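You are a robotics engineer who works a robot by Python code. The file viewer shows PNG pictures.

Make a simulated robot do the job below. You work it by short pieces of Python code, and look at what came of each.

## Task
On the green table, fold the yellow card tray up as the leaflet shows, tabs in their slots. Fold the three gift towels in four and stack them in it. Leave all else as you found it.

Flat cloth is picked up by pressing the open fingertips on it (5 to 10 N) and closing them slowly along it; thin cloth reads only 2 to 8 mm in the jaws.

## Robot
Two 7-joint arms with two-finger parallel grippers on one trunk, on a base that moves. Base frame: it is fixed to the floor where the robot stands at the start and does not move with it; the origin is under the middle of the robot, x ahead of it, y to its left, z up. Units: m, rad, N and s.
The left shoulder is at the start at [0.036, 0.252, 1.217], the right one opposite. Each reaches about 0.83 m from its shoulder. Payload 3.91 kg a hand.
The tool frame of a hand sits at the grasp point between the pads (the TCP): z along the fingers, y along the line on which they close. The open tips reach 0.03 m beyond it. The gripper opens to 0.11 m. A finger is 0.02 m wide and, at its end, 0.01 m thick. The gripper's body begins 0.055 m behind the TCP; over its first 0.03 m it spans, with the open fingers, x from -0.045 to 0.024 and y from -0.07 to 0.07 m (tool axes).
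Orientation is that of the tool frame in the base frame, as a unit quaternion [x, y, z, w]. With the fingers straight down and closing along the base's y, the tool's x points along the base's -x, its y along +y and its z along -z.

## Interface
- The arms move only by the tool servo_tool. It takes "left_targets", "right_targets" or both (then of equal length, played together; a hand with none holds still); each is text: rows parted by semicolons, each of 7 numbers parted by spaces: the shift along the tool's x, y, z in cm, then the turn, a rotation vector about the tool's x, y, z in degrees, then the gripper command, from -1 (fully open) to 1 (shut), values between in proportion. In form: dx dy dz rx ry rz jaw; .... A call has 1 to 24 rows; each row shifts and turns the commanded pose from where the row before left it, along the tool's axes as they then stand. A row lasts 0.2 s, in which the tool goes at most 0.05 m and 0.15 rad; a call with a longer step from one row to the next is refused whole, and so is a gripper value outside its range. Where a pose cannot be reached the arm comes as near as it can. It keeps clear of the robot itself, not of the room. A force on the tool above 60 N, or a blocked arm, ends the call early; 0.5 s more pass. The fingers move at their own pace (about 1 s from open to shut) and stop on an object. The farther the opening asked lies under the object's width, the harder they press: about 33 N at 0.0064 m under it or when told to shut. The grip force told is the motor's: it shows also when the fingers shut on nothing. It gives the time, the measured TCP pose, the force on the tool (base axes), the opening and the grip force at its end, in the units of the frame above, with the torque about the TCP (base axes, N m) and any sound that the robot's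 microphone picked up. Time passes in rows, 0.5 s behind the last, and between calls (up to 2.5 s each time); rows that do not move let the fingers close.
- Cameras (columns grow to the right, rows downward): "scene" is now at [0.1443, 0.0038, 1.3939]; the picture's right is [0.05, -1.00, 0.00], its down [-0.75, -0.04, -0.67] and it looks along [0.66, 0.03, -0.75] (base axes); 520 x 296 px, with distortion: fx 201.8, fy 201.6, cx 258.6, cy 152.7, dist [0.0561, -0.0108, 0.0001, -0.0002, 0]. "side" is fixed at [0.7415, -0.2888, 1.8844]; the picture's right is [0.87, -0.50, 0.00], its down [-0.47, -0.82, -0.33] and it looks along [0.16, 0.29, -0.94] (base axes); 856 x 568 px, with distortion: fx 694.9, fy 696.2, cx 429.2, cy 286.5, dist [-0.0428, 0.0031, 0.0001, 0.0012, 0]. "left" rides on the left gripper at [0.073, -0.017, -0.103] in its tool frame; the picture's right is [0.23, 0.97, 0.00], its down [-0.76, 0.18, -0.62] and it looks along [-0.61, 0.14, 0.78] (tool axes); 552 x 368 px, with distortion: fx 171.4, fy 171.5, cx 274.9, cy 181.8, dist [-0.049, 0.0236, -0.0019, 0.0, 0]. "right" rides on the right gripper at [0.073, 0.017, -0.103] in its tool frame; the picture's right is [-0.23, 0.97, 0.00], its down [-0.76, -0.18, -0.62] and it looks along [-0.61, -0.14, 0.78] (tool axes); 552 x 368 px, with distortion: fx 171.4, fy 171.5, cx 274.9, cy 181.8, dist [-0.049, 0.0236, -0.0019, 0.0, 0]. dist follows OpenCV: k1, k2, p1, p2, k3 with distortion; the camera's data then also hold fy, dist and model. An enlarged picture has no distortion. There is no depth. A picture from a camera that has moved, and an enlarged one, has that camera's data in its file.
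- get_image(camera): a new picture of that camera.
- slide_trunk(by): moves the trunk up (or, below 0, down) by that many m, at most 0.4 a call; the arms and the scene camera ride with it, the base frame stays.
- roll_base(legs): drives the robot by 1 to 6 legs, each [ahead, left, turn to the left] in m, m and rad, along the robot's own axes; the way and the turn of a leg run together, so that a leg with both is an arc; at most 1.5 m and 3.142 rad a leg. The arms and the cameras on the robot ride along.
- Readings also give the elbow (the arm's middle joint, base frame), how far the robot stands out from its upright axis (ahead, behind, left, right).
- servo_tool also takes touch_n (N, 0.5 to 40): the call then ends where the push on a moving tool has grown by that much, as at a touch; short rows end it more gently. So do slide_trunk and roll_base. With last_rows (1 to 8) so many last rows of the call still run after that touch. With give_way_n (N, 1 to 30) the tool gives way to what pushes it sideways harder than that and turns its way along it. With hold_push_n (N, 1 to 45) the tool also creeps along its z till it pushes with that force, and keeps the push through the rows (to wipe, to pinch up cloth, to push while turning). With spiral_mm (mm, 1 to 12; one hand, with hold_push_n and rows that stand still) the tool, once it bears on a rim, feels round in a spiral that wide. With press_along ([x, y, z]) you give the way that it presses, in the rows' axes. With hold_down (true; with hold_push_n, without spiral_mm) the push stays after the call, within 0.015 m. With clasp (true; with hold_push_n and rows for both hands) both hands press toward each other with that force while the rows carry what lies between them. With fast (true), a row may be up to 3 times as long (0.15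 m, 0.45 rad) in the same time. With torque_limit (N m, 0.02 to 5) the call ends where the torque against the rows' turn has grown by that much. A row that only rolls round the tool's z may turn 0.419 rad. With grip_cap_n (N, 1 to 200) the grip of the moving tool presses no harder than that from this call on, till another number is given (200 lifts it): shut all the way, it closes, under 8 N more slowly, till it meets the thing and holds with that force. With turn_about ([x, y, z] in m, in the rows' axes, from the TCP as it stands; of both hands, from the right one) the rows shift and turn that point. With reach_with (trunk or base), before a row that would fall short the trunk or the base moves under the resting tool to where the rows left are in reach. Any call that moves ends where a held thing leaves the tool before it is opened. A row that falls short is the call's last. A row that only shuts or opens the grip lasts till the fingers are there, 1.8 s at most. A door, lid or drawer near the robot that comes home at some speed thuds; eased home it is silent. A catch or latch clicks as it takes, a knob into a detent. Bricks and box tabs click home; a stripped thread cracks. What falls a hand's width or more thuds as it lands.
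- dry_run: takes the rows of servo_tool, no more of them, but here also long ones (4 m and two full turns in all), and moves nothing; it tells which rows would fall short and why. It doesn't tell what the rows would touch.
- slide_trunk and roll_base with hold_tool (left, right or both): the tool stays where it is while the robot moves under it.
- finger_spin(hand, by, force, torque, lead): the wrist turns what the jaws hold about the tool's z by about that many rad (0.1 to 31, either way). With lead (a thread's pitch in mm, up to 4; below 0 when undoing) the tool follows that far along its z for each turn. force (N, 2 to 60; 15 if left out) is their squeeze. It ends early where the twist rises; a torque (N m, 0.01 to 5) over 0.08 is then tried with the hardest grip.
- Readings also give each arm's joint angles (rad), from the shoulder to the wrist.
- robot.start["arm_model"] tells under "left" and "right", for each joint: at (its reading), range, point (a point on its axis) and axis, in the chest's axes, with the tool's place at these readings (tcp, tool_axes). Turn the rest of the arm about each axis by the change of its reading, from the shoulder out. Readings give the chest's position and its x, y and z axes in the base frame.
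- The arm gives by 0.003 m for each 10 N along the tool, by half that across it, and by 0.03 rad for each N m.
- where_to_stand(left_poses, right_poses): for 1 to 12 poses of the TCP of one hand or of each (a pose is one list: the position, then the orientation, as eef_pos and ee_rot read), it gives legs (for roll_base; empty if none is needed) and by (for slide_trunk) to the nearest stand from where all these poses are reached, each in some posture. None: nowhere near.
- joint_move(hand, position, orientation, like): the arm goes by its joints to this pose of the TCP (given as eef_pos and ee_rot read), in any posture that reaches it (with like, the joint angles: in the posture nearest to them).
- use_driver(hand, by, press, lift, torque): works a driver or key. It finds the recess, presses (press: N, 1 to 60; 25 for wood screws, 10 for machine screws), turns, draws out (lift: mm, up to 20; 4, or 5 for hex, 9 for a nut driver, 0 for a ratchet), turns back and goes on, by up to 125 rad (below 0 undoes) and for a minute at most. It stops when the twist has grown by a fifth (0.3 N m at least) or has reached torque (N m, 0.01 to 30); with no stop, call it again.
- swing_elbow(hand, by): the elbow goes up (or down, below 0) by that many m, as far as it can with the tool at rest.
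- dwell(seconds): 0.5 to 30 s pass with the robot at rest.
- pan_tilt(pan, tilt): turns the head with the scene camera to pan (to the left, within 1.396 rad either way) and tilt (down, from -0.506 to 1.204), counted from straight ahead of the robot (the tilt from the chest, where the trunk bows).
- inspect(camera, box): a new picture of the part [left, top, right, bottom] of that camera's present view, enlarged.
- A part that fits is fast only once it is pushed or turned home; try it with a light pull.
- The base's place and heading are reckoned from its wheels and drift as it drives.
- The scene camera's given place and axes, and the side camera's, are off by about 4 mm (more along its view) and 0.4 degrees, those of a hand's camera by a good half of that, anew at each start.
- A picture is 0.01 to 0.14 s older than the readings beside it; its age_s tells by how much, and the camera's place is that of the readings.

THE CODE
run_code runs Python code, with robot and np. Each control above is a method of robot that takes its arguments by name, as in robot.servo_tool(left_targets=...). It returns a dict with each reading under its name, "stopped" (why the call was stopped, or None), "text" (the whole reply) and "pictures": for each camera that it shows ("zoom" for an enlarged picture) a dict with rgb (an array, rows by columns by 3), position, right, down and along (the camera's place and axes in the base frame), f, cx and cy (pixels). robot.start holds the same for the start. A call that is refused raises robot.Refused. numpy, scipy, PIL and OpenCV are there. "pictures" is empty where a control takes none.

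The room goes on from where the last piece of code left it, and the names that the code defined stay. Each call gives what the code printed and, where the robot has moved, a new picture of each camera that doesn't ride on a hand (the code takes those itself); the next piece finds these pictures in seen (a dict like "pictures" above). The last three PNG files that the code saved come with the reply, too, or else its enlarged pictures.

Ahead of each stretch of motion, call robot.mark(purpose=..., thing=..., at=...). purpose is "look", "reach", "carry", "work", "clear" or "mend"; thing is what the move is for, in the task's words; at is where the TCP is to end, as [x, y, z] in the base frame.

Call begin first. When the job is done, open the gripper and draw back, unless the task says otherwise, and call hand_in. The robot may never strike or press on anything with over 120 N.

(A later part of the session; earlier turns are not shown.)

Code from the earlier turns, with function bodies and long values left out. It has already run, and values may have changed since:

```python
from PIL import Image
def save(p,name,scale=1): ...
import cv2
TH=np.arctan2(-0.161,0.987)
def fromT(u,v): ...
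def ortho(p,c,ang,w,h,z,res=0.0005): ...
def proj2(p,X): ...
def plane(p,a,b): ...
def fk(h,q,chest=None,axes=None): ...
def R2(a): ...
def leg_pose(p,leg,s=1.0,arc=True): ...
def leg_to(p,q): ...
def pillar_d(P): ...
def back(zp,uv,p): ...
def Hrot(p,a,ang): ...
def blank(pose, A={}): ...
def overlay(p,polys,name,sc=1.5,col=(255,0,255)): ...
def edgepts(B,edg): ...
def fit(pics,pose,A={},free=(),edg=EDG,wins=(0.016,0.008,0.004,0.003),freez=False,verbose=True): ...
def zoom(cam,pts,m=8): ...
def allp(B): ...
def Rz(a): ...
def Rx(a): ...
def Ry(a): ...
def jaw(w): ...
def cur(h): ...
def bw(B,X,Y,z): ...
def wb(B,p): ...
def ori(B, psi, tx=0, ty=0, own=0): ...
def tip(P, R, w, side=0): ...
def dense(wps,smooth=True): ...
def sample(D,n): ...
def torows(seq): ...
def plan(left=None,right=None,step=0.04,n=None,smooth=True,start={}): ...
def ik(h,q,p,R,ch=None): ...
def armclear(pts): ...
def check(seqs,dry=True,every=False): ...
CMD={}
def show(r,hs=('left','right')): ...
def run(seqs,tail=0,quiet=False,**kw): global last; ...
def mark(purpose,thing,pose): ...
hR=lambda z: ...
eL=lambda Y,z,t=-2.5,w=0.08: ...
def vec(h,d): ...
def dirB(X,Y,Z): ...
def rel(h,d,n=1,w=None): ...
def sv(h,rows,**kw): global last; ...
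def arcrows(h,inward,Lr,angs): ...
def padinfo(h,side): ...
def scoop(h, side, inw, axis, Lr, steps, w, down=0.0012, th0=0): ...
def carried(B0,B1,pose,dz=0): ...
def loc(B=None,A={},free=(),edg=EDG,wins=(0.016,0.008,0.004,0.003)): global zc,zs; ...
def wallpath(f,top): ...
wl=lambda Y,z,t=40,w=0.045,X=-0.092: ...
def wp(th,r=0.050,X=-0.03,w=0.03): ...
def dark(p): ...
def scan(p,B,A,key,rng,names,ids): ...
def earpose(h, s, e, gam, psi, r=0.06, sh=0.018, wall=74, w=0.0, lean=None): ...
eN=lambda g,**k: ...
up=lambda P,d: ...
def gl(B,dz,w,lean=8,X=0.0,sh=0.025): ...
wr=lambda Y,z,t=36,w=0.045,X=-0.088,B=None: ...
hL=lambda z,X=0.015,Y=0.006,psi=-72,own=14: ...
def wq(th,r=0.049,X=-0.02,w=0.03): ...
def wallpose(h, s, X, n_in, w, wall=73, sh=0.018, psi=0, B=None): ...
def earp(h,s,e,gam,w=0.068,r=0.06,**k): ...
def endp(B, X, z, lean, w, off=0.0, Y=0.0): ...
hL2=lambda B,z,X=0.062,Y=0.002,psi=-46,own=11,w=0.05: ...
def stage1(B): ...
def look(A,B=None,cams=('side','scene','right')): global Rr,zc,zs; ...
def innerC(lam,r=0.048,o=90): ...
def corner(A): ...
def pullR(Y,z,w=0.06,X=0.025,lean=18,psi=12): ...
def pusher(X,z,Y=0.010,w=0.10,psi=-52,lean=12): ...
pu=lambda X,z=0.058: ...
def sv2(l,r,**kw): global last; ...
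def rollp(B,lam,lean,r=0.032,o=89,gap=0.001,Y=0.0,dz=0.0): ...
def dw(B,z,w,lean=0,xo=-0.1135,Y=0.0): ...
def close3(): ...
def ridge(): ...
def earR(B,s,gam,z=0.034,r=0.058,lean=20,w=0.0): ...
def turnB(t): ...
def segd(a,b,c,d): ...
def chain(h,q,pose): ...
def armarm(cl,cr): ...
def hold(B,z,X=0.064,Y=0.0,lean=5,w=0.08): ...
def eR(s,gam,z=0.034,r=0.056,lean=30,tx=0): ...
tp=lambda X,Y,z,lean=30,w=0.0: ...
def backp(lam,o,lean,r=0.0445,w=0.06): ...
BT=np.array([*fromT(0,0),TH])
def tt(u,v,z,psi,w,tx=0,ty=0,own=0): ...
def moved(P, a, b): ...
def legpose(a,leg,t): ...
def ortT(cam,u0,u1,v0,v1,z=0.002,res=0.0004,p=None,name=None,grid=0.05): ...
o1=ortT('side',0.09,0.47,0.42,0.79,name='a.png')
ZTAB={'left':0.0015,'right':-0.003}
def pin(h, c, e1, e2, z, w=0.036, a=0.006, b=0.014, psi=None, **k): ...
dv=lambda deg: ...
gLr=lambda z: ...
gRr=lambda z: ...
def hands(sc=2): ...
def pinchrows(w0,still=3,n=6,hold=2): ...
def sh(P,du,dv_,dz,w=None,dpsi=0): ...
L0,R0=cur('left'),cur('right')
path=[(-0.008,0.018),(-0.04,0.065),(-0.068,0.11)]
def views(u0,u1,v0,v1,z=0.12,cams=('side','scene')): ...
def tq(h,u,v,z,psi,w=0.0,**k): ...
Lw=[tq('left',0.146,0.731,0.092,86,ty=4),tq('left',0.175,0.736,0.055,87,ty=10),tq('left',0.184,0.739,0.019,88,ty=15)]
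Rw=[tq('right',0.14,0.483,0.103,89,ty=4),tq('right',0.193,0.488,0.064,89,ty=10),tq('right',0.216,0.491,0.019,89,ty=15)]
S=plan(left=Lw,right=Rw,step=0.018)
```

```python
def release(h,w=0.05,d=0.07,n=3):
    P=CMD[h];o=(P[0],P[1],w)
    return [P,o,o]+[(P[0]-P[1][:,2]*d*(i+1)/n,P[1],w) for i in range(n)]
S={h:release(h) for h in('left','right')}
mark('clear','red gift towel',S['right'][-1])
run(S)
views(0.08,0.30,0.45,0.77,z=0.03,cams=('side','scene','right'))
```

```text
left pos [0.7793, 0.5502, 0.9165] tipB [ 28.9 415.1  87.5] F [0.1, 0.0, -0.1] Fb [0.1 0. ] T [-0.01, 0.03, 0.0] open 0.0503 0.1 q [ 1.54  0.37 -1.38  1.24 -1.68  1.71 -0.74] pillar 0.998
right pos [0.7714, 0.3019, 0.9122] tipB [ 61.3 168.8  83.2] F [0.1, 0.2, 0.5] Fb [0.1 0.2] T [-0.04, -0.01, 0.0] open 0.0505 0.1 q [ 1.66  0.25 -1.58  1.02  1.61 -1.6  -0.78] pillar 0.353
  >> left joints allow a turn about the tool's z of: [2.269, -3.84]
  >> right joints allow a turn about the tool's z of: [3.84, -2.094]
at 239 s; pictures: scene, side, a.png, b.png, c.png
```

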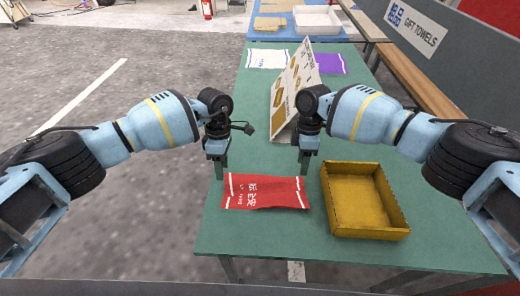

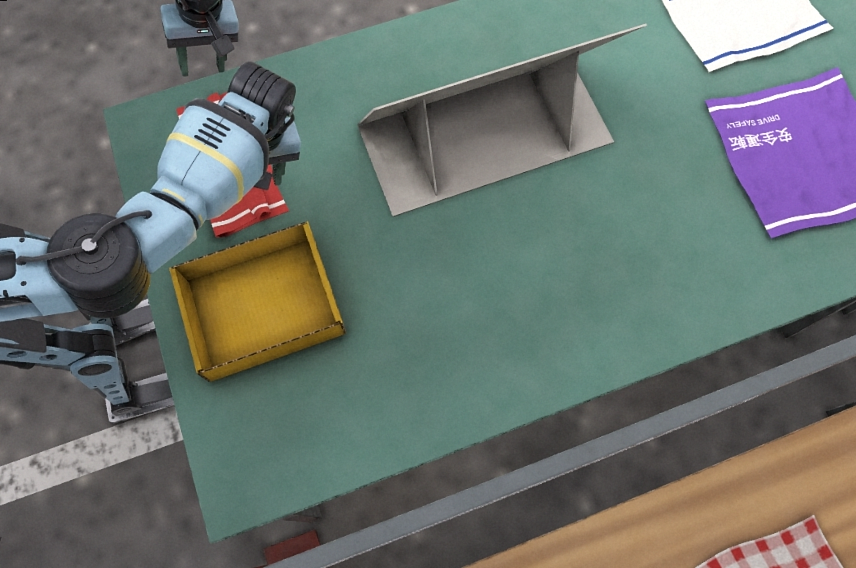

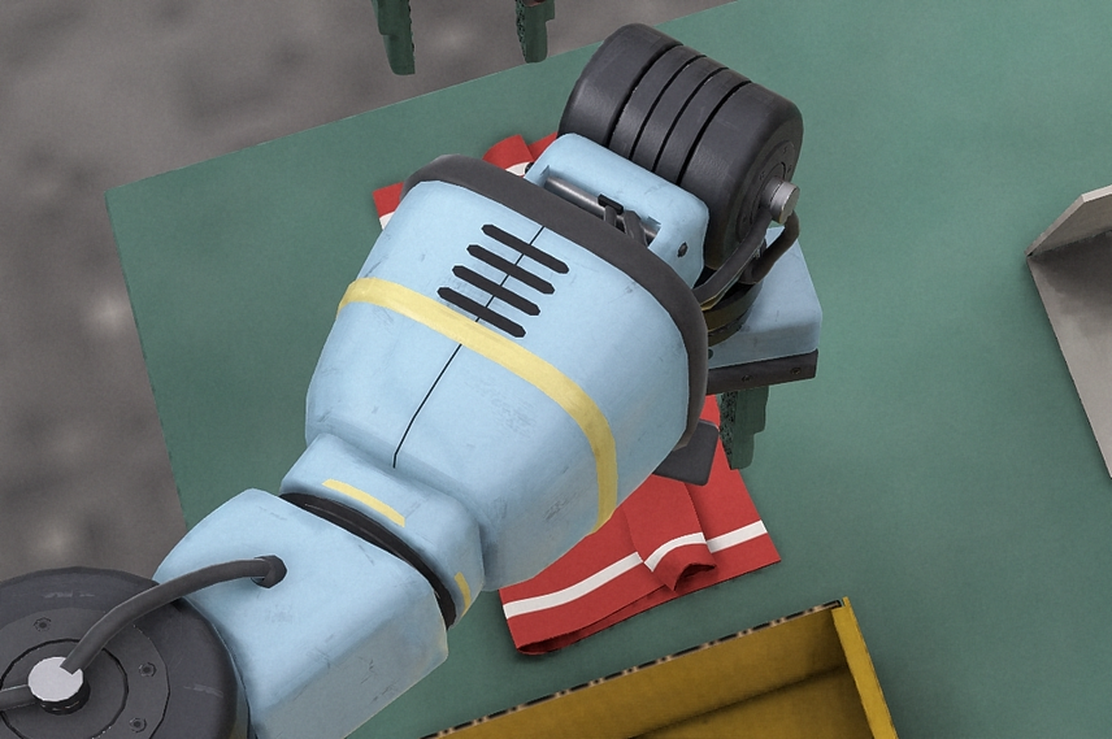

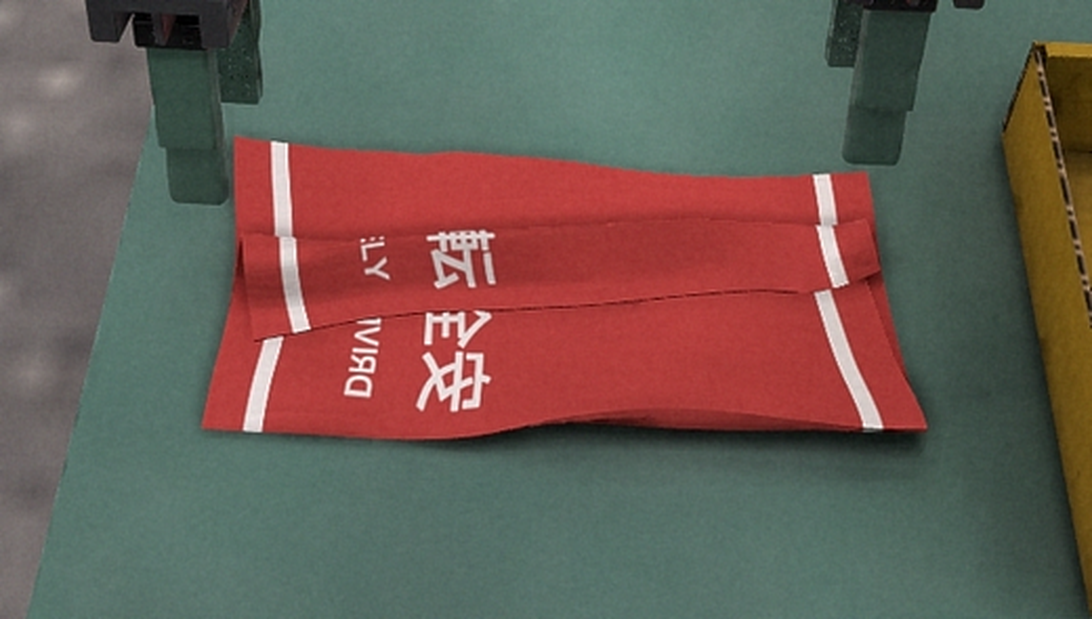

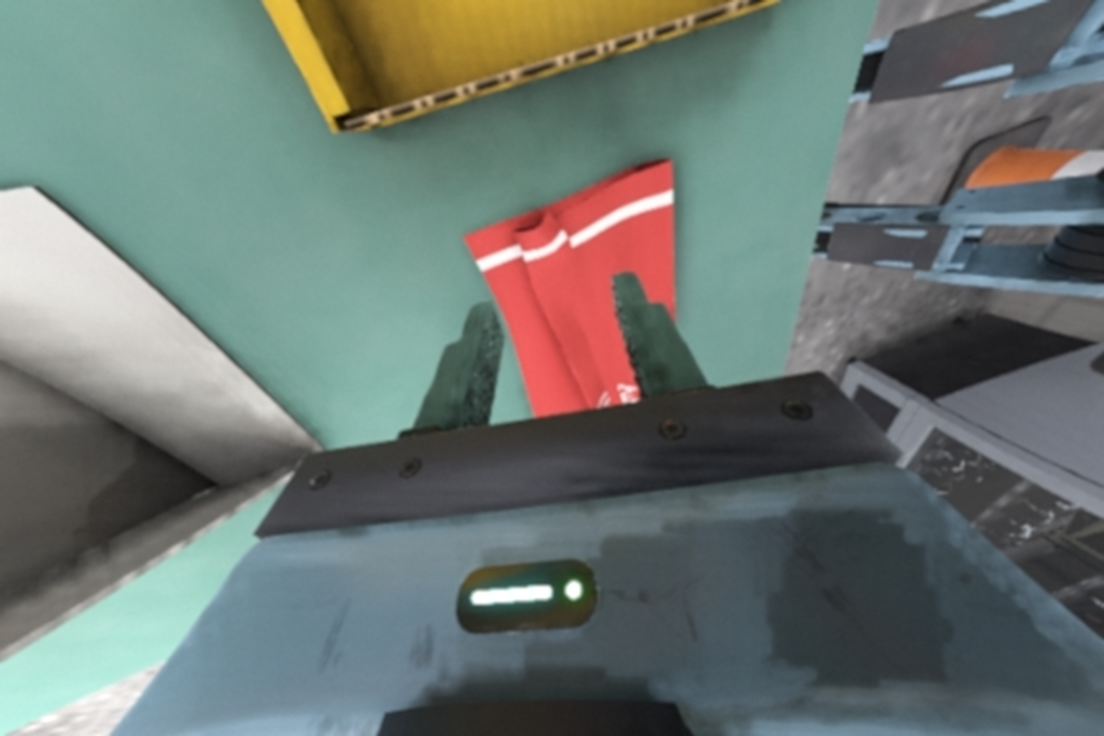

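```python
save(zoom('right',[bw(BT,u,v,z) for u in(0.17,0.25) for v in(0.47,0.52) for z in(0,0.02)],4),'a.png',2)
save(zoom('left',[bw(BT,u,v,z) for u in(0.12,0.26) for v in(0.62,0.76) for z in(0,0.02)],4),'b.png',2)
_=ortT('scene',0.10,0.30,0.45,0.78,z=0.006,name='c.png',grid=0.02,res=0.00035)
```

```text
at 239 s; pictures: a.png, b.png, c.png
```

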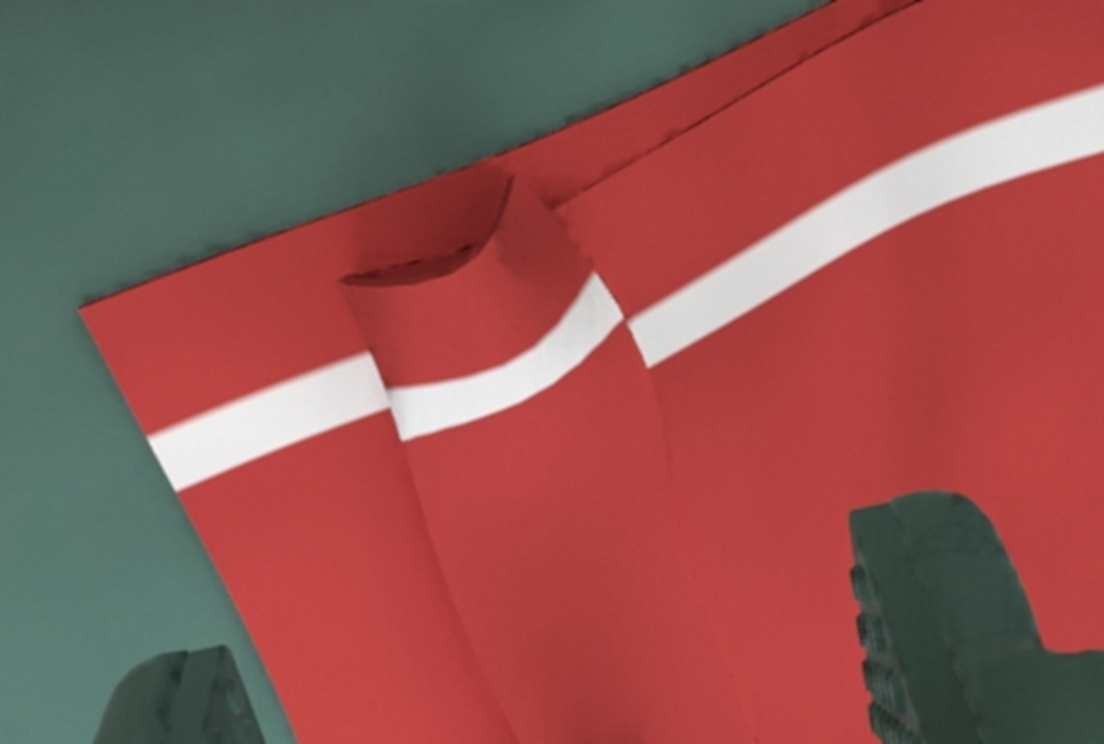

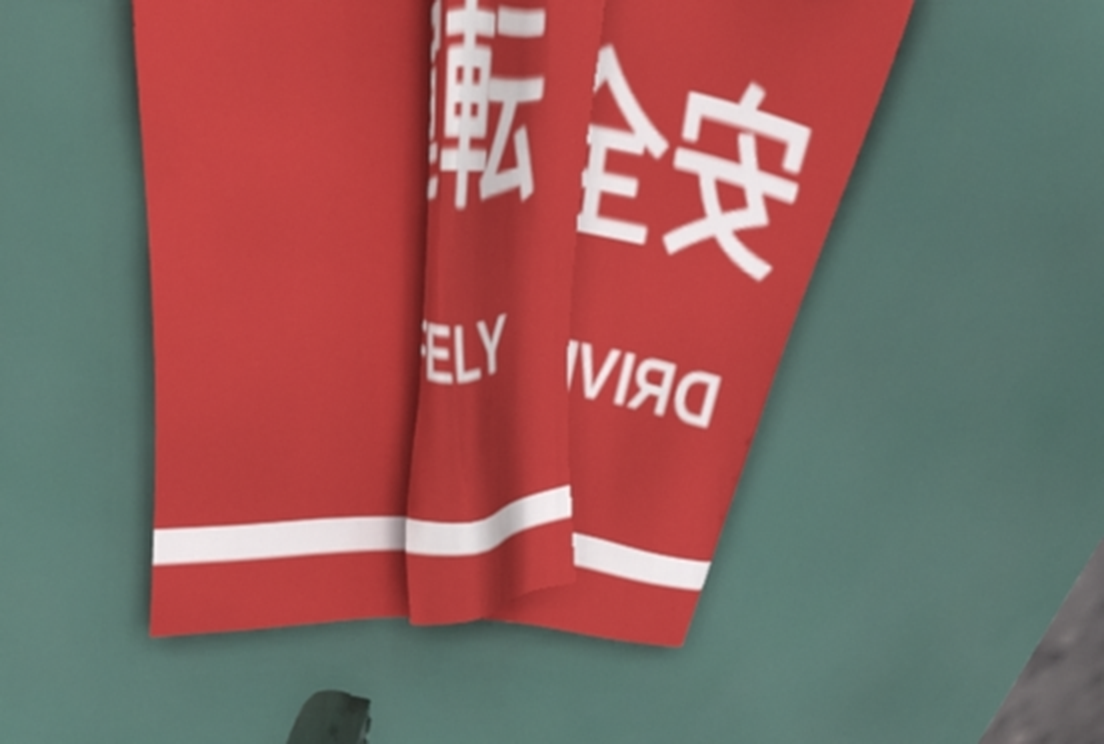

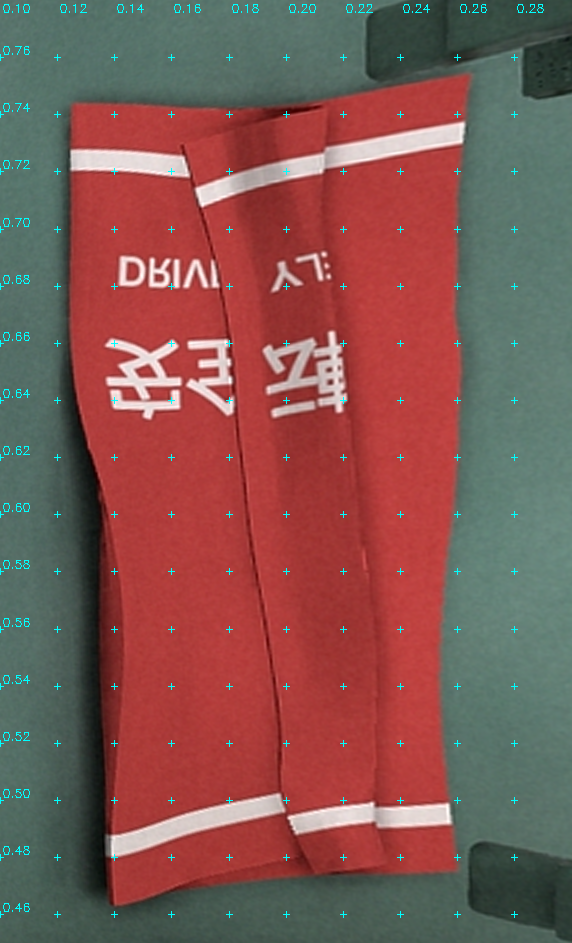

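```python
a=ortT('side',0.12,0.28,0.45,0.53,z=0.0,res=0.00016,grid=0.02,name='a.png')
b=ortT('scene',0.12,0.28,0.45,0.53,z=0.0,res=0.00016,grid=0.02,name='b.png')
pr=zoom('right',[bw(BT,u,v,z) for u in(0.12,0.28) for v in(0.45,0.53) for z in(0,0.02)],4)
c=ortT('right',0.12,0.28,0.45,0.53,z=0.0,res=0.00016,grid=0.02,name='c.png',p=pr)
for cam in('side','scene','right'):
    p=robot.get_image(camera=cam)['pictures'][cam];print(cam,wb(BT,p['position']).round(3))
```

```text
side [ 0.307 -0.096  1.084]
scene [-0.161  0.609  0.594]
right [0.25  0.419 0.216]
at 239 s; pictures: a.png, b.png, c.png
```

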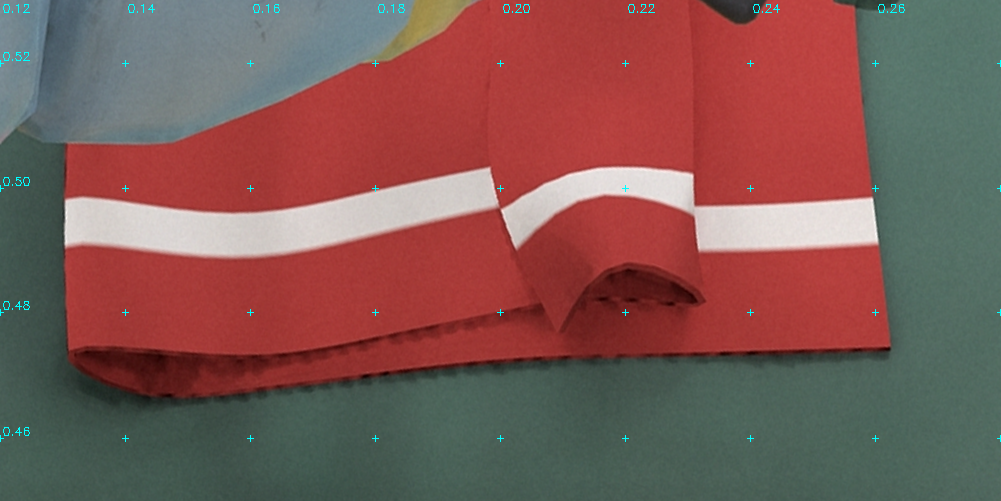

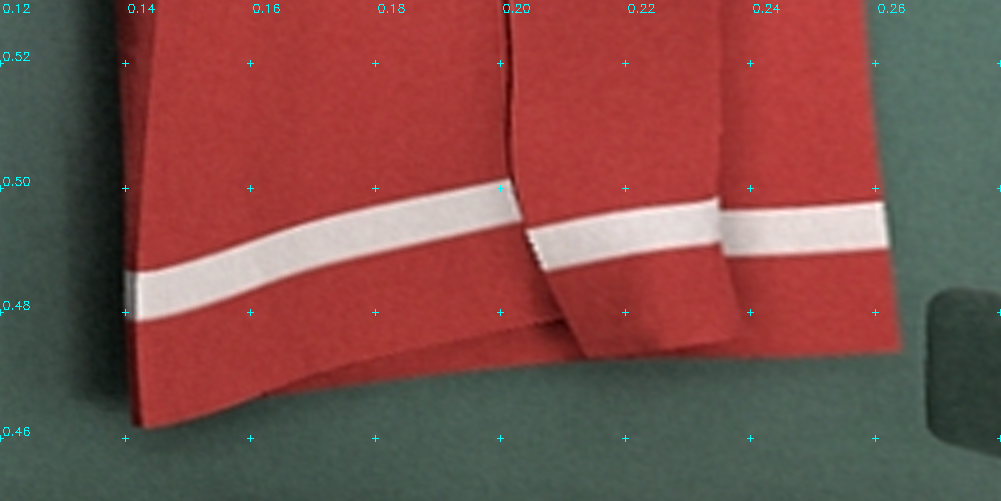

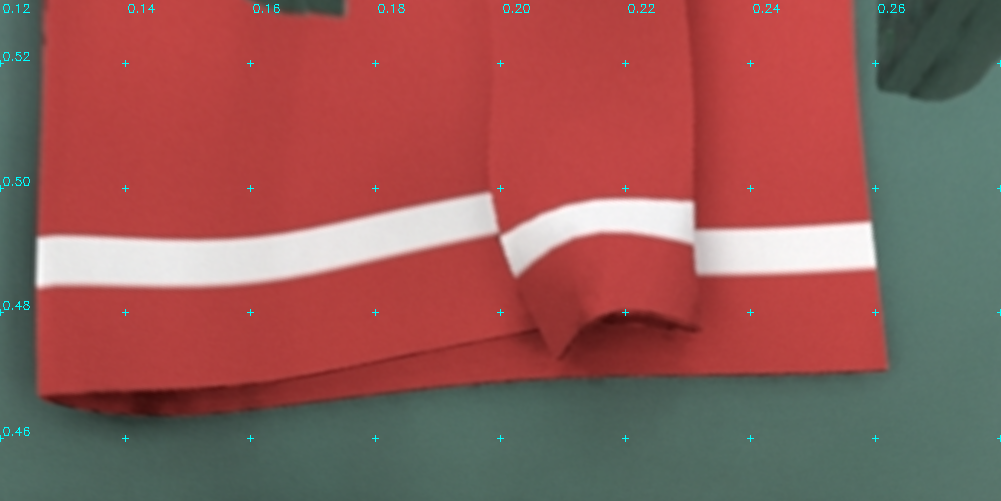

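```python
wl=lambda u,z,w=0.0:tq('left',u,0.698,z,88,w,tx=-5,ty=-8)
wr=lambda u,z,w=0.0:tq('right',u,0.53,z,89,w,tx=5,ty=-8)
a=plan(left=[tq('left',0.16,0.715,0.055,88,0.0,tx=-3,ty=0),wl(0.145,0.022),wl(0.152,0.009)],right=[tq('right',0.188,0.515,0.055,89,0.0,tx=3,ty=0),wr(0.172,0.022),wr(0.178,0.009)],step=0.03)
b=plan(left=[wl(0.162,0.0078),wl(0.2,0.0078),wl(0.24,0.008)],right=[wr(0.187,0.0078),wr(0.215,0.0078),wr(0.245,0.008)],start={h:a[h][-1] for h in a},n=8)
S={h:a[h]+b[h][1:] for h in a};check(S)
mark('mend','red gift towel: turn the hem out',S['right'][-1])
run(S)
views(0.08,0.30,0.45,0.77,z=0.03,cams=('scene','left','right'))
```

```text
left rows 14 ikerr 0.0002 pillar 0.774 q [ 1.41  0.38 -1.45  1.37 -2.04  1.28 -0.6 ] elbow [0.02 0.95] 1.08 ext 0.534
right rows 14 ikerr 0.0002 pillar 0.286 q [ 1.54  0.33 -1.67  1.31  1.24 -1.15 -0.48] elbow [0.04 0.27] 1.11 ext 0.544
every row is in reach
left pos [0.7988, 0.5096, 0.8401] tipB [ 66.6 375.6  10.5] F [-0.2, 0.5, 0.0] Fb [-0.3  0.5] T [-0.08, -0.02, 0.0] open 0.0 22.6 q [ 1.41  0.38 -1.44  1.37 -2.05  1.3  -0.6 ] pillar 1.002
right pos [0.7753, 0.3371, 0.8346] tipB [ 71.  206.6   5. ] F [-0.1, -0.3, -0.1] Fb [-0.1 -0.3] T [0.04, -0.01, 0.02] open 0.0 25.6 q [ 1.53  0.33 -1.65  1.31  1.23 -1.18 -0.5 ] pillar 0.325
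  >> left joints allow a turn about the tool's z of: [2.443, -4.014]
  >> right joints allow a turn about the tool's z of: [4.189, -2.443]
at 243 s; pictures: scene, side, a.png, b.png, c.png
```

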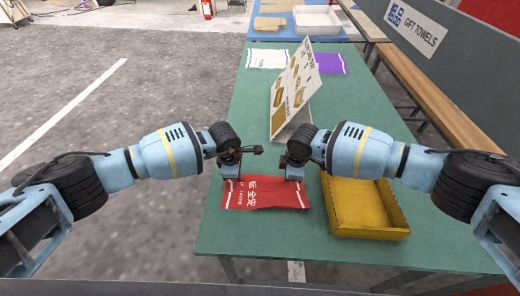

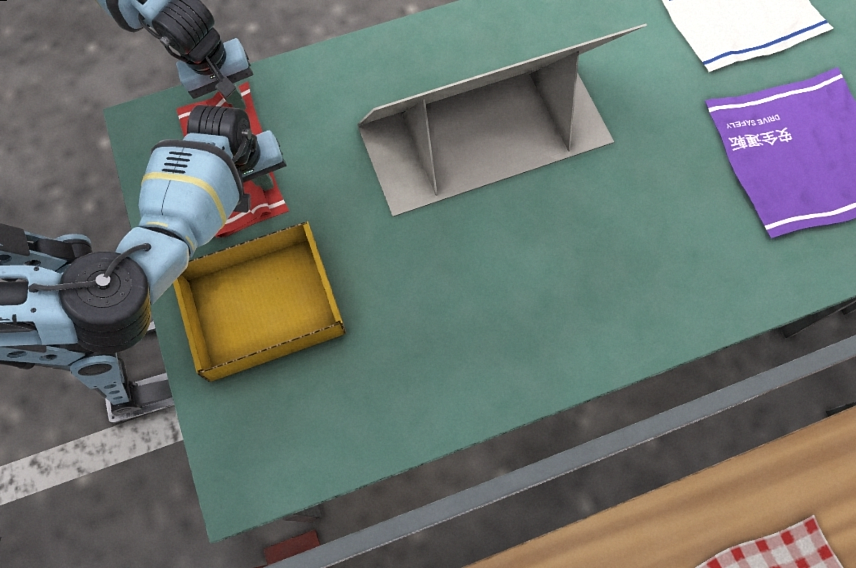

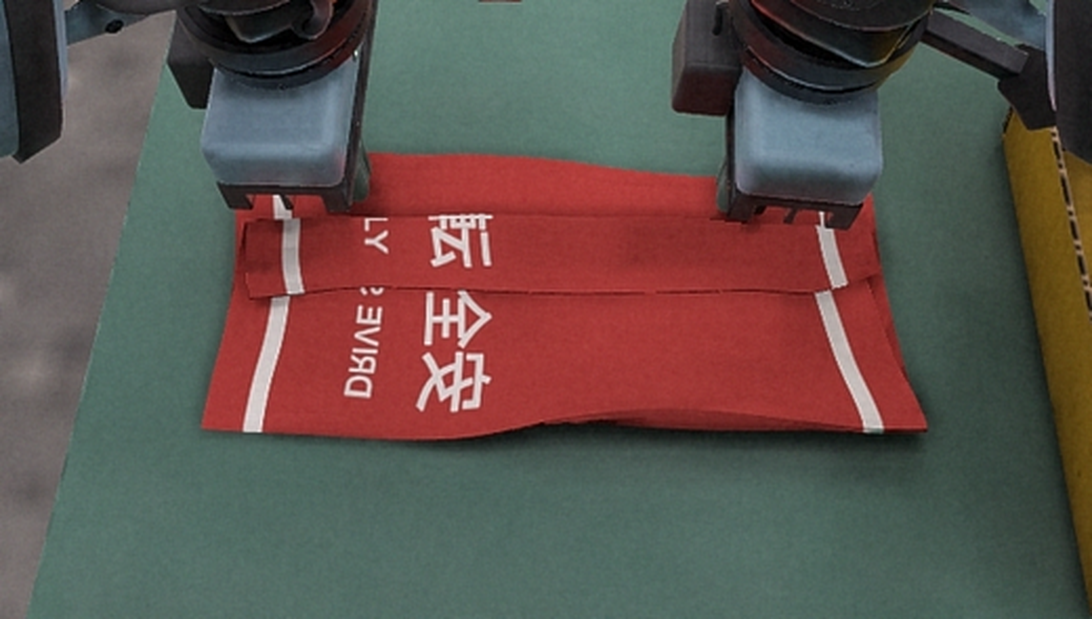

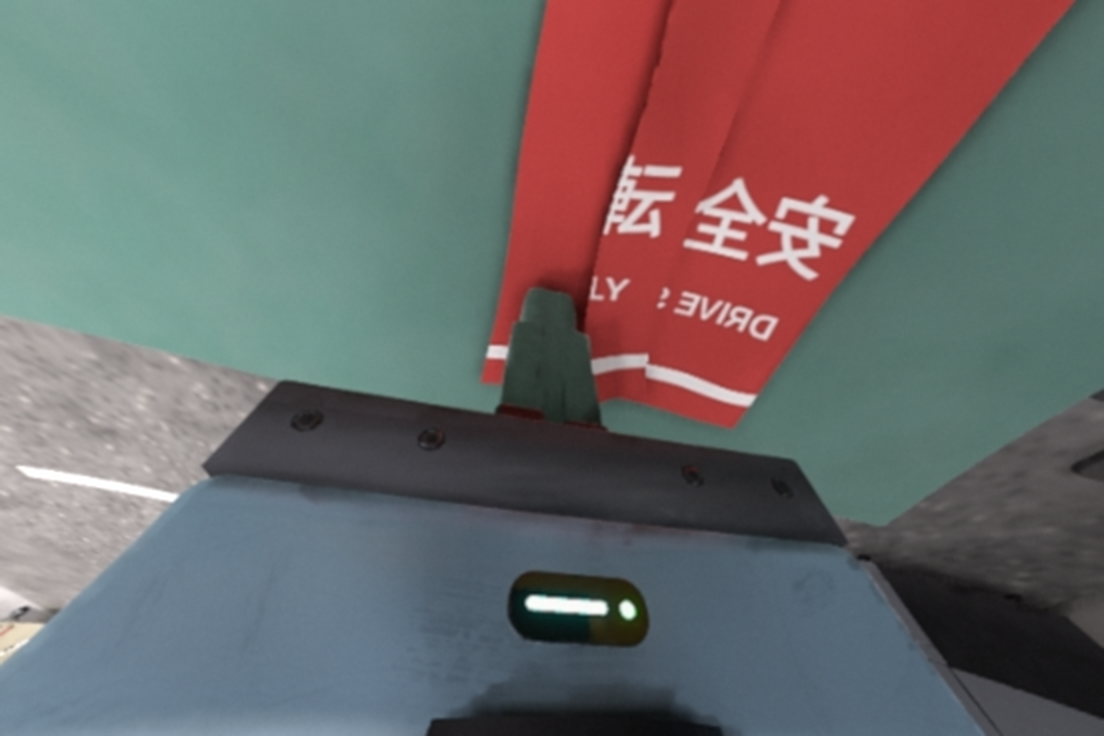

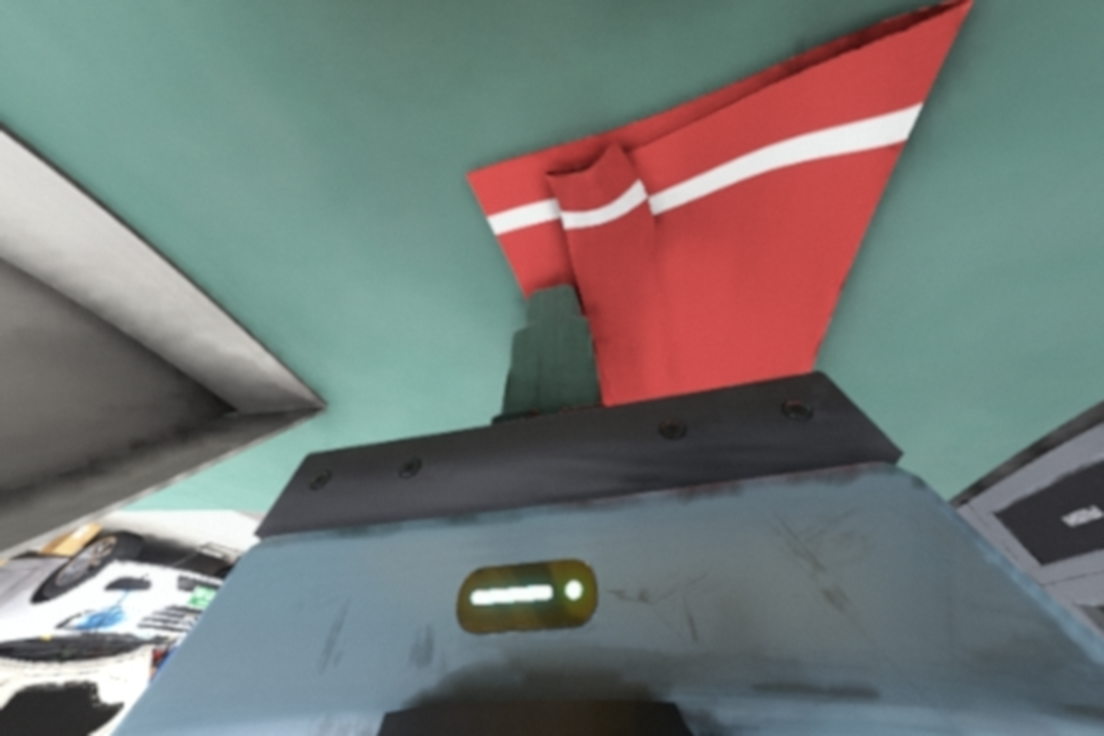

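```python
save(zoom('right',[bw(BT,u,v,z) for u in(0.19,0.24) for v in(0.47,0.50) for z in(0,0.02)],4),'a.png',2)
save(zoom('left',[bw(BT,u,v,z) for u in(0.13,0.24) for v in(0.56,0.75) for z in(0,0.02)],4),'b.png',2)
a=ortT('side',0.12,0.28,0.70,0.78,z=0.0,res=0.00016,grid=0.02,name='c.png')
```

```text
at 243 s; pictures: a.png, b.png, c.png
```

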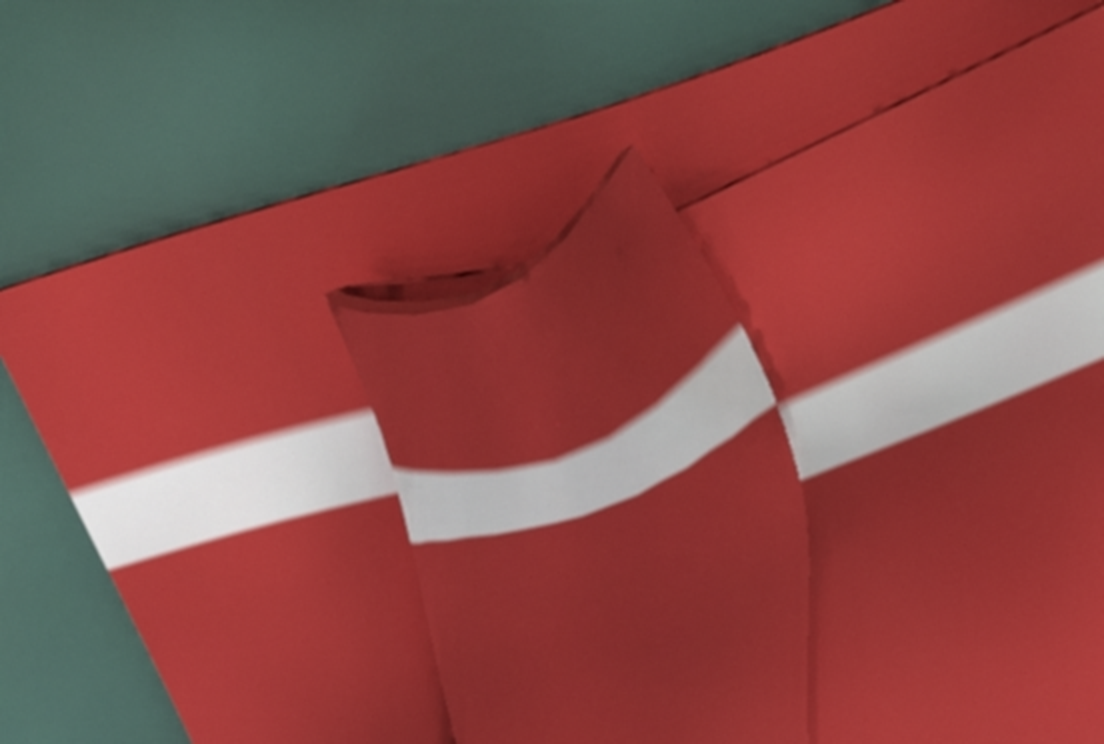

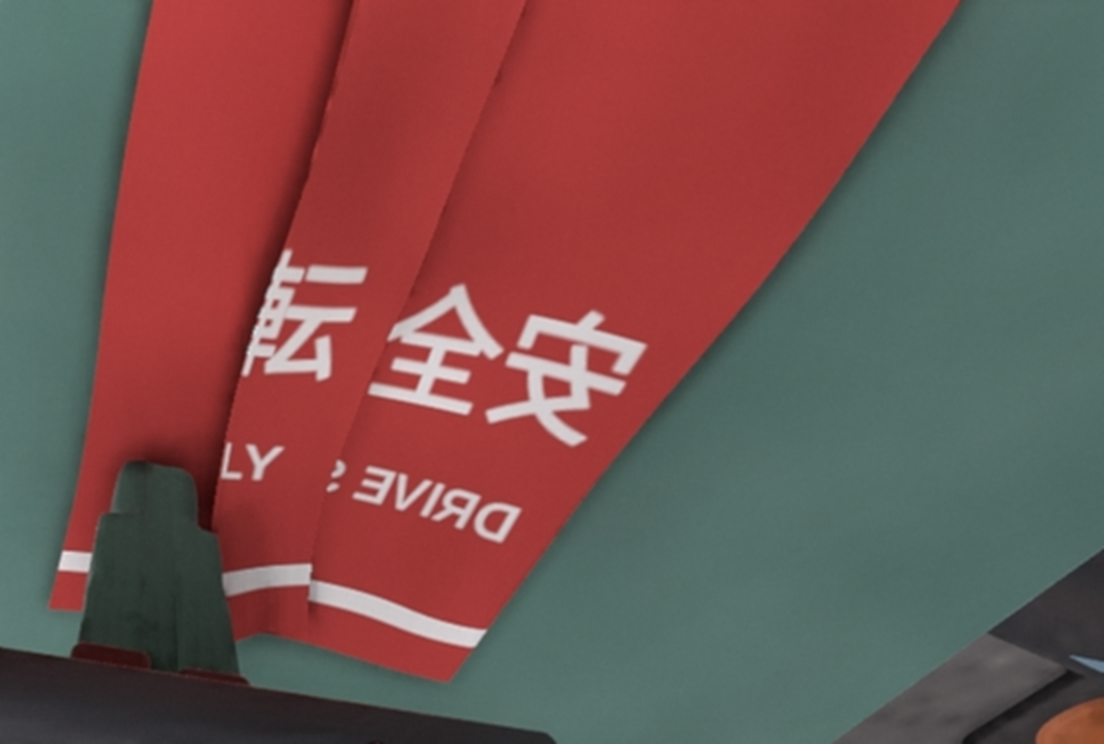

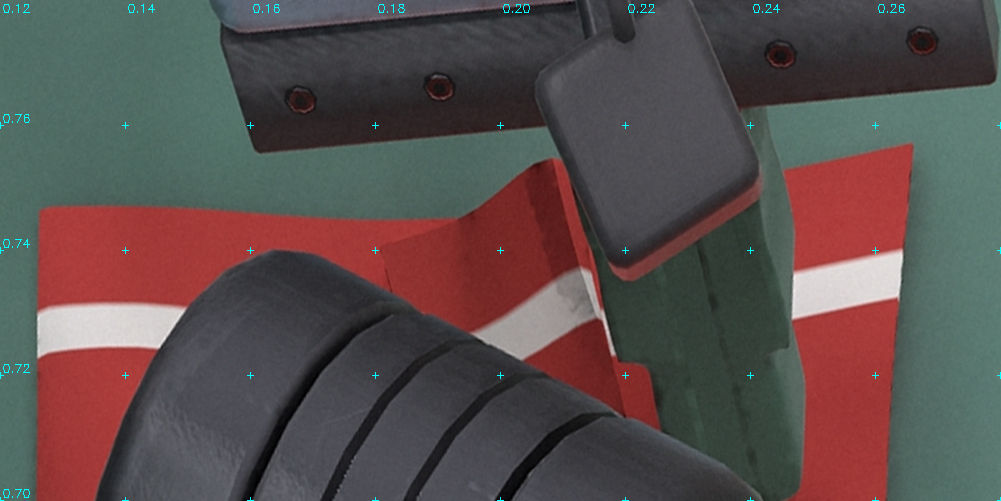

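```python
a=ortT('side',1.02,1.36,0.11,0.45,res=0.00035,name='a.png')
g=a.astype(np.float32).sum(2);g=cv2.GaussianBlur(g,(0,0),2)-cv2.GaussianBlur(g,(0,0),25)
Image.fromarray(np.clip(128+g*8,0,255).astype(np.uint8)).save('b.png')
g=o1.astype(np.float32).sum(2);g=cv2.GaussianBlur(g,(0,0),2)-cv2.GaussianBlur(g,(0,0),25)
Image.fromarray(np.clip(128+g*12,0,255).astype(np.uint8)).save('c.png')
```

```text
at 243 s; pictures: a.png, b.png, c.png
```

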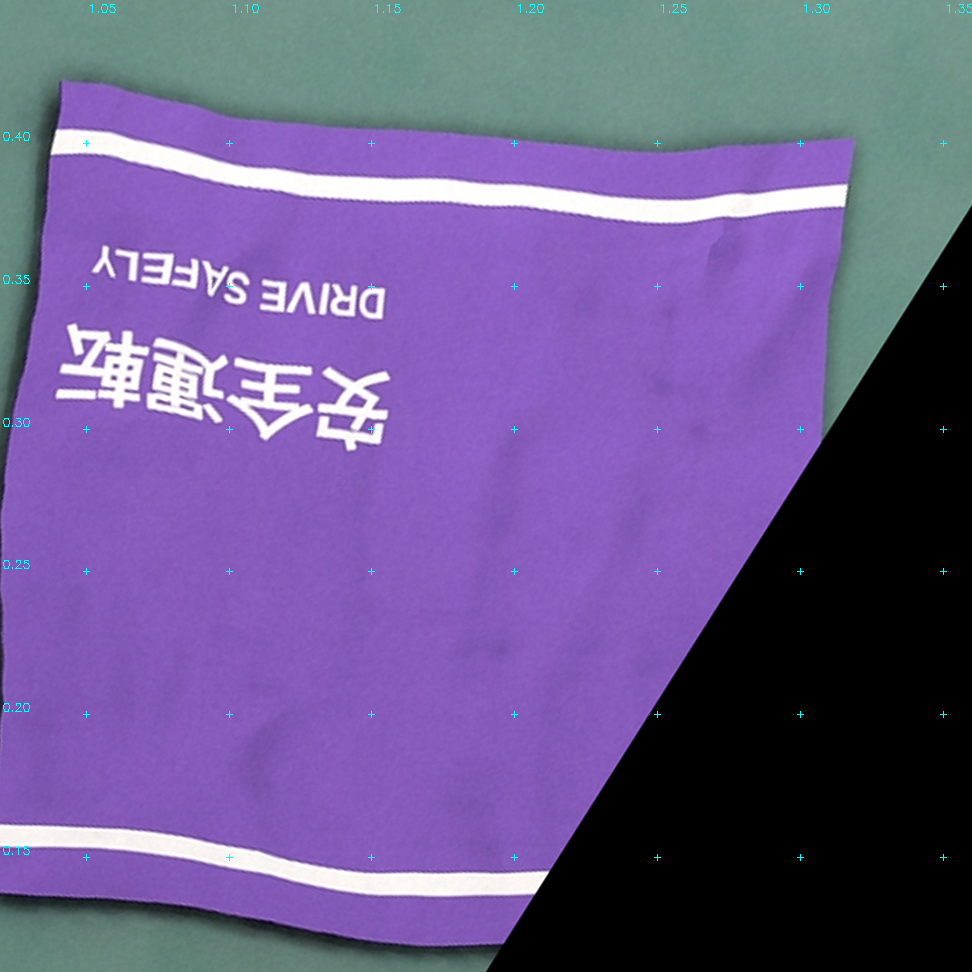

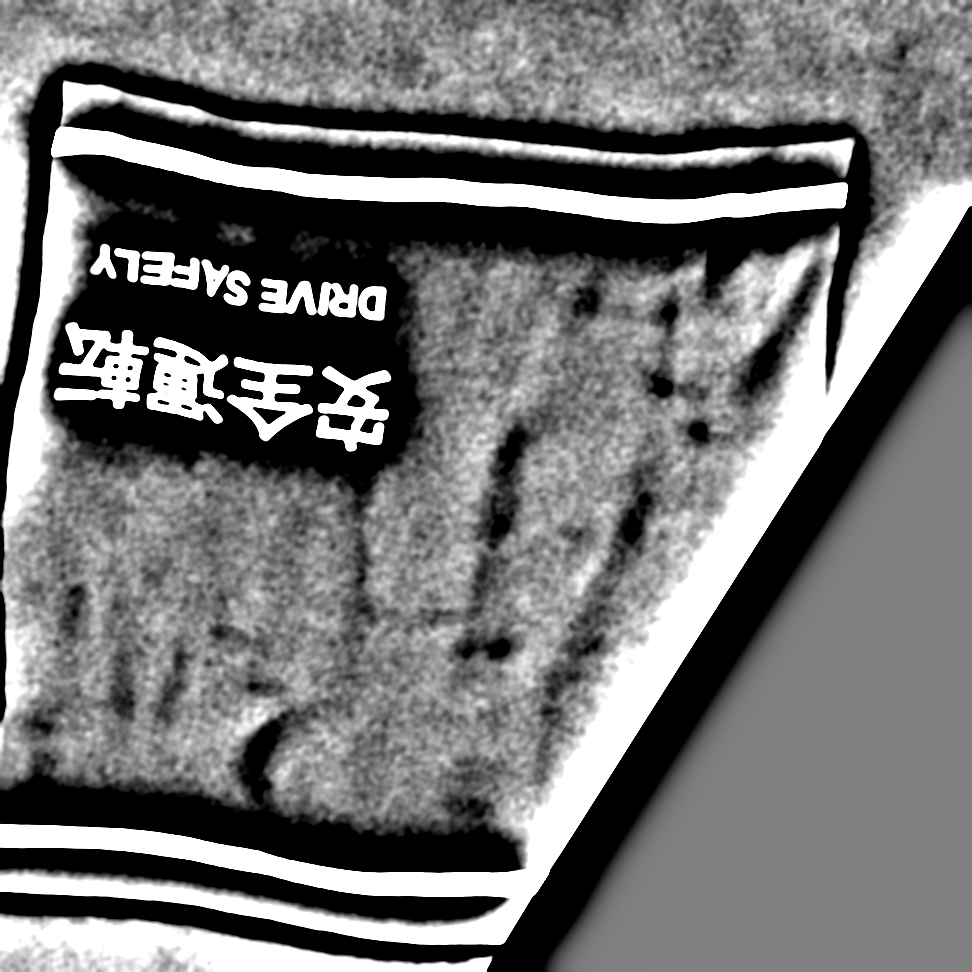

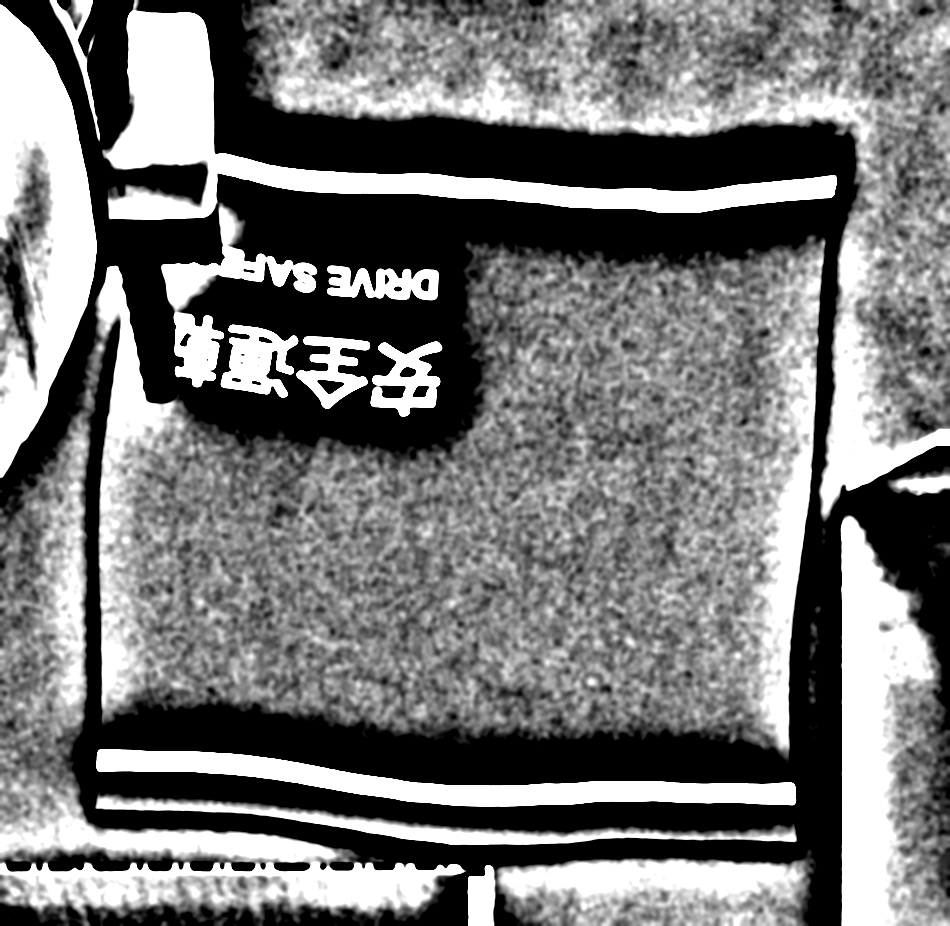

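```python
hl=lambda z,w=0.044:tq('left',0.211,0.722,z,90,w)
hr=lambda z,w=0.044:tq('right',0.219,0.495,z,90,w)
S=plan(left=[tq('left',0.24,0.70,0.024,88,0.01,tx=-4,ty=-6),tq('left',0.222,0.714,0.036,89,0.04,tx=-1,ty=-2),hl(0.024),hl(0.0048)],
       right=[tq('right',0.245,0.527,0.024,89,0.01,tx=4,ty=-6),tq('right',0.229,0.507,0.036,90,0.04,tx=1,ty=-2),hr(0.024),hr(0.0048)],n=7,start={h:CMD[h] for h in CMD});check(S,dry=False)
mark('mend','red gift towel: take the hem',S['right'][-1])
run(S)
for h,n in(('left','a.png'),('right','b.png')): save(robot.inspect(camera=h,box=[190,90,370,210])['pictures']['zoom'],n,2)
```

```text
left rows 7 ikerr 0.0002 pillar 0.793 q [ 1.42  0.39 -1.46  1.37 -1.96  1.43 -0.59] elbow [0.02 0.96] 1.08 ext 0.534
right rows 7 ikerr 0.0002 pillar 0.308 q [ 1.54  0.36 -1.66  1.31  1.32 -1.3  -0.57] elbow [0.04 0.26] 1.11 ext 0.544
left pos [0.7776, 0.535, 0.837] tipB [ 37.5 399.8   7. ] F [0.0, 0.1, 0.1] Fb [-0.   0.1] T [-0.03, 0.01, 0.01] open 0.0438 0.0 q [ 1.42  0.4  -1.46  1.37 -1.96  1.43 -0.59] pillar 1.006
right pos [0.7489, 0.3088, 0.8323] tipB [ 45.5 171.9   2.3] F [0.2, -0.4, 0.6] Fb [ 0.3 -0.4] T [0.05, 0.03, 0.0] open 0.0431 0.0 q [ 1.55  0.36 -1.67  1.31  1.33 -1.3  -0.57] pillar 0.313
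  >> left joints allow a turn about the tool's z of: [2.443, -4.014]
  >> right joints allow a turn about the tool's z of: [3.665, -2.443]
at 245 s; pictures: scene, side, a.png, b.png
```

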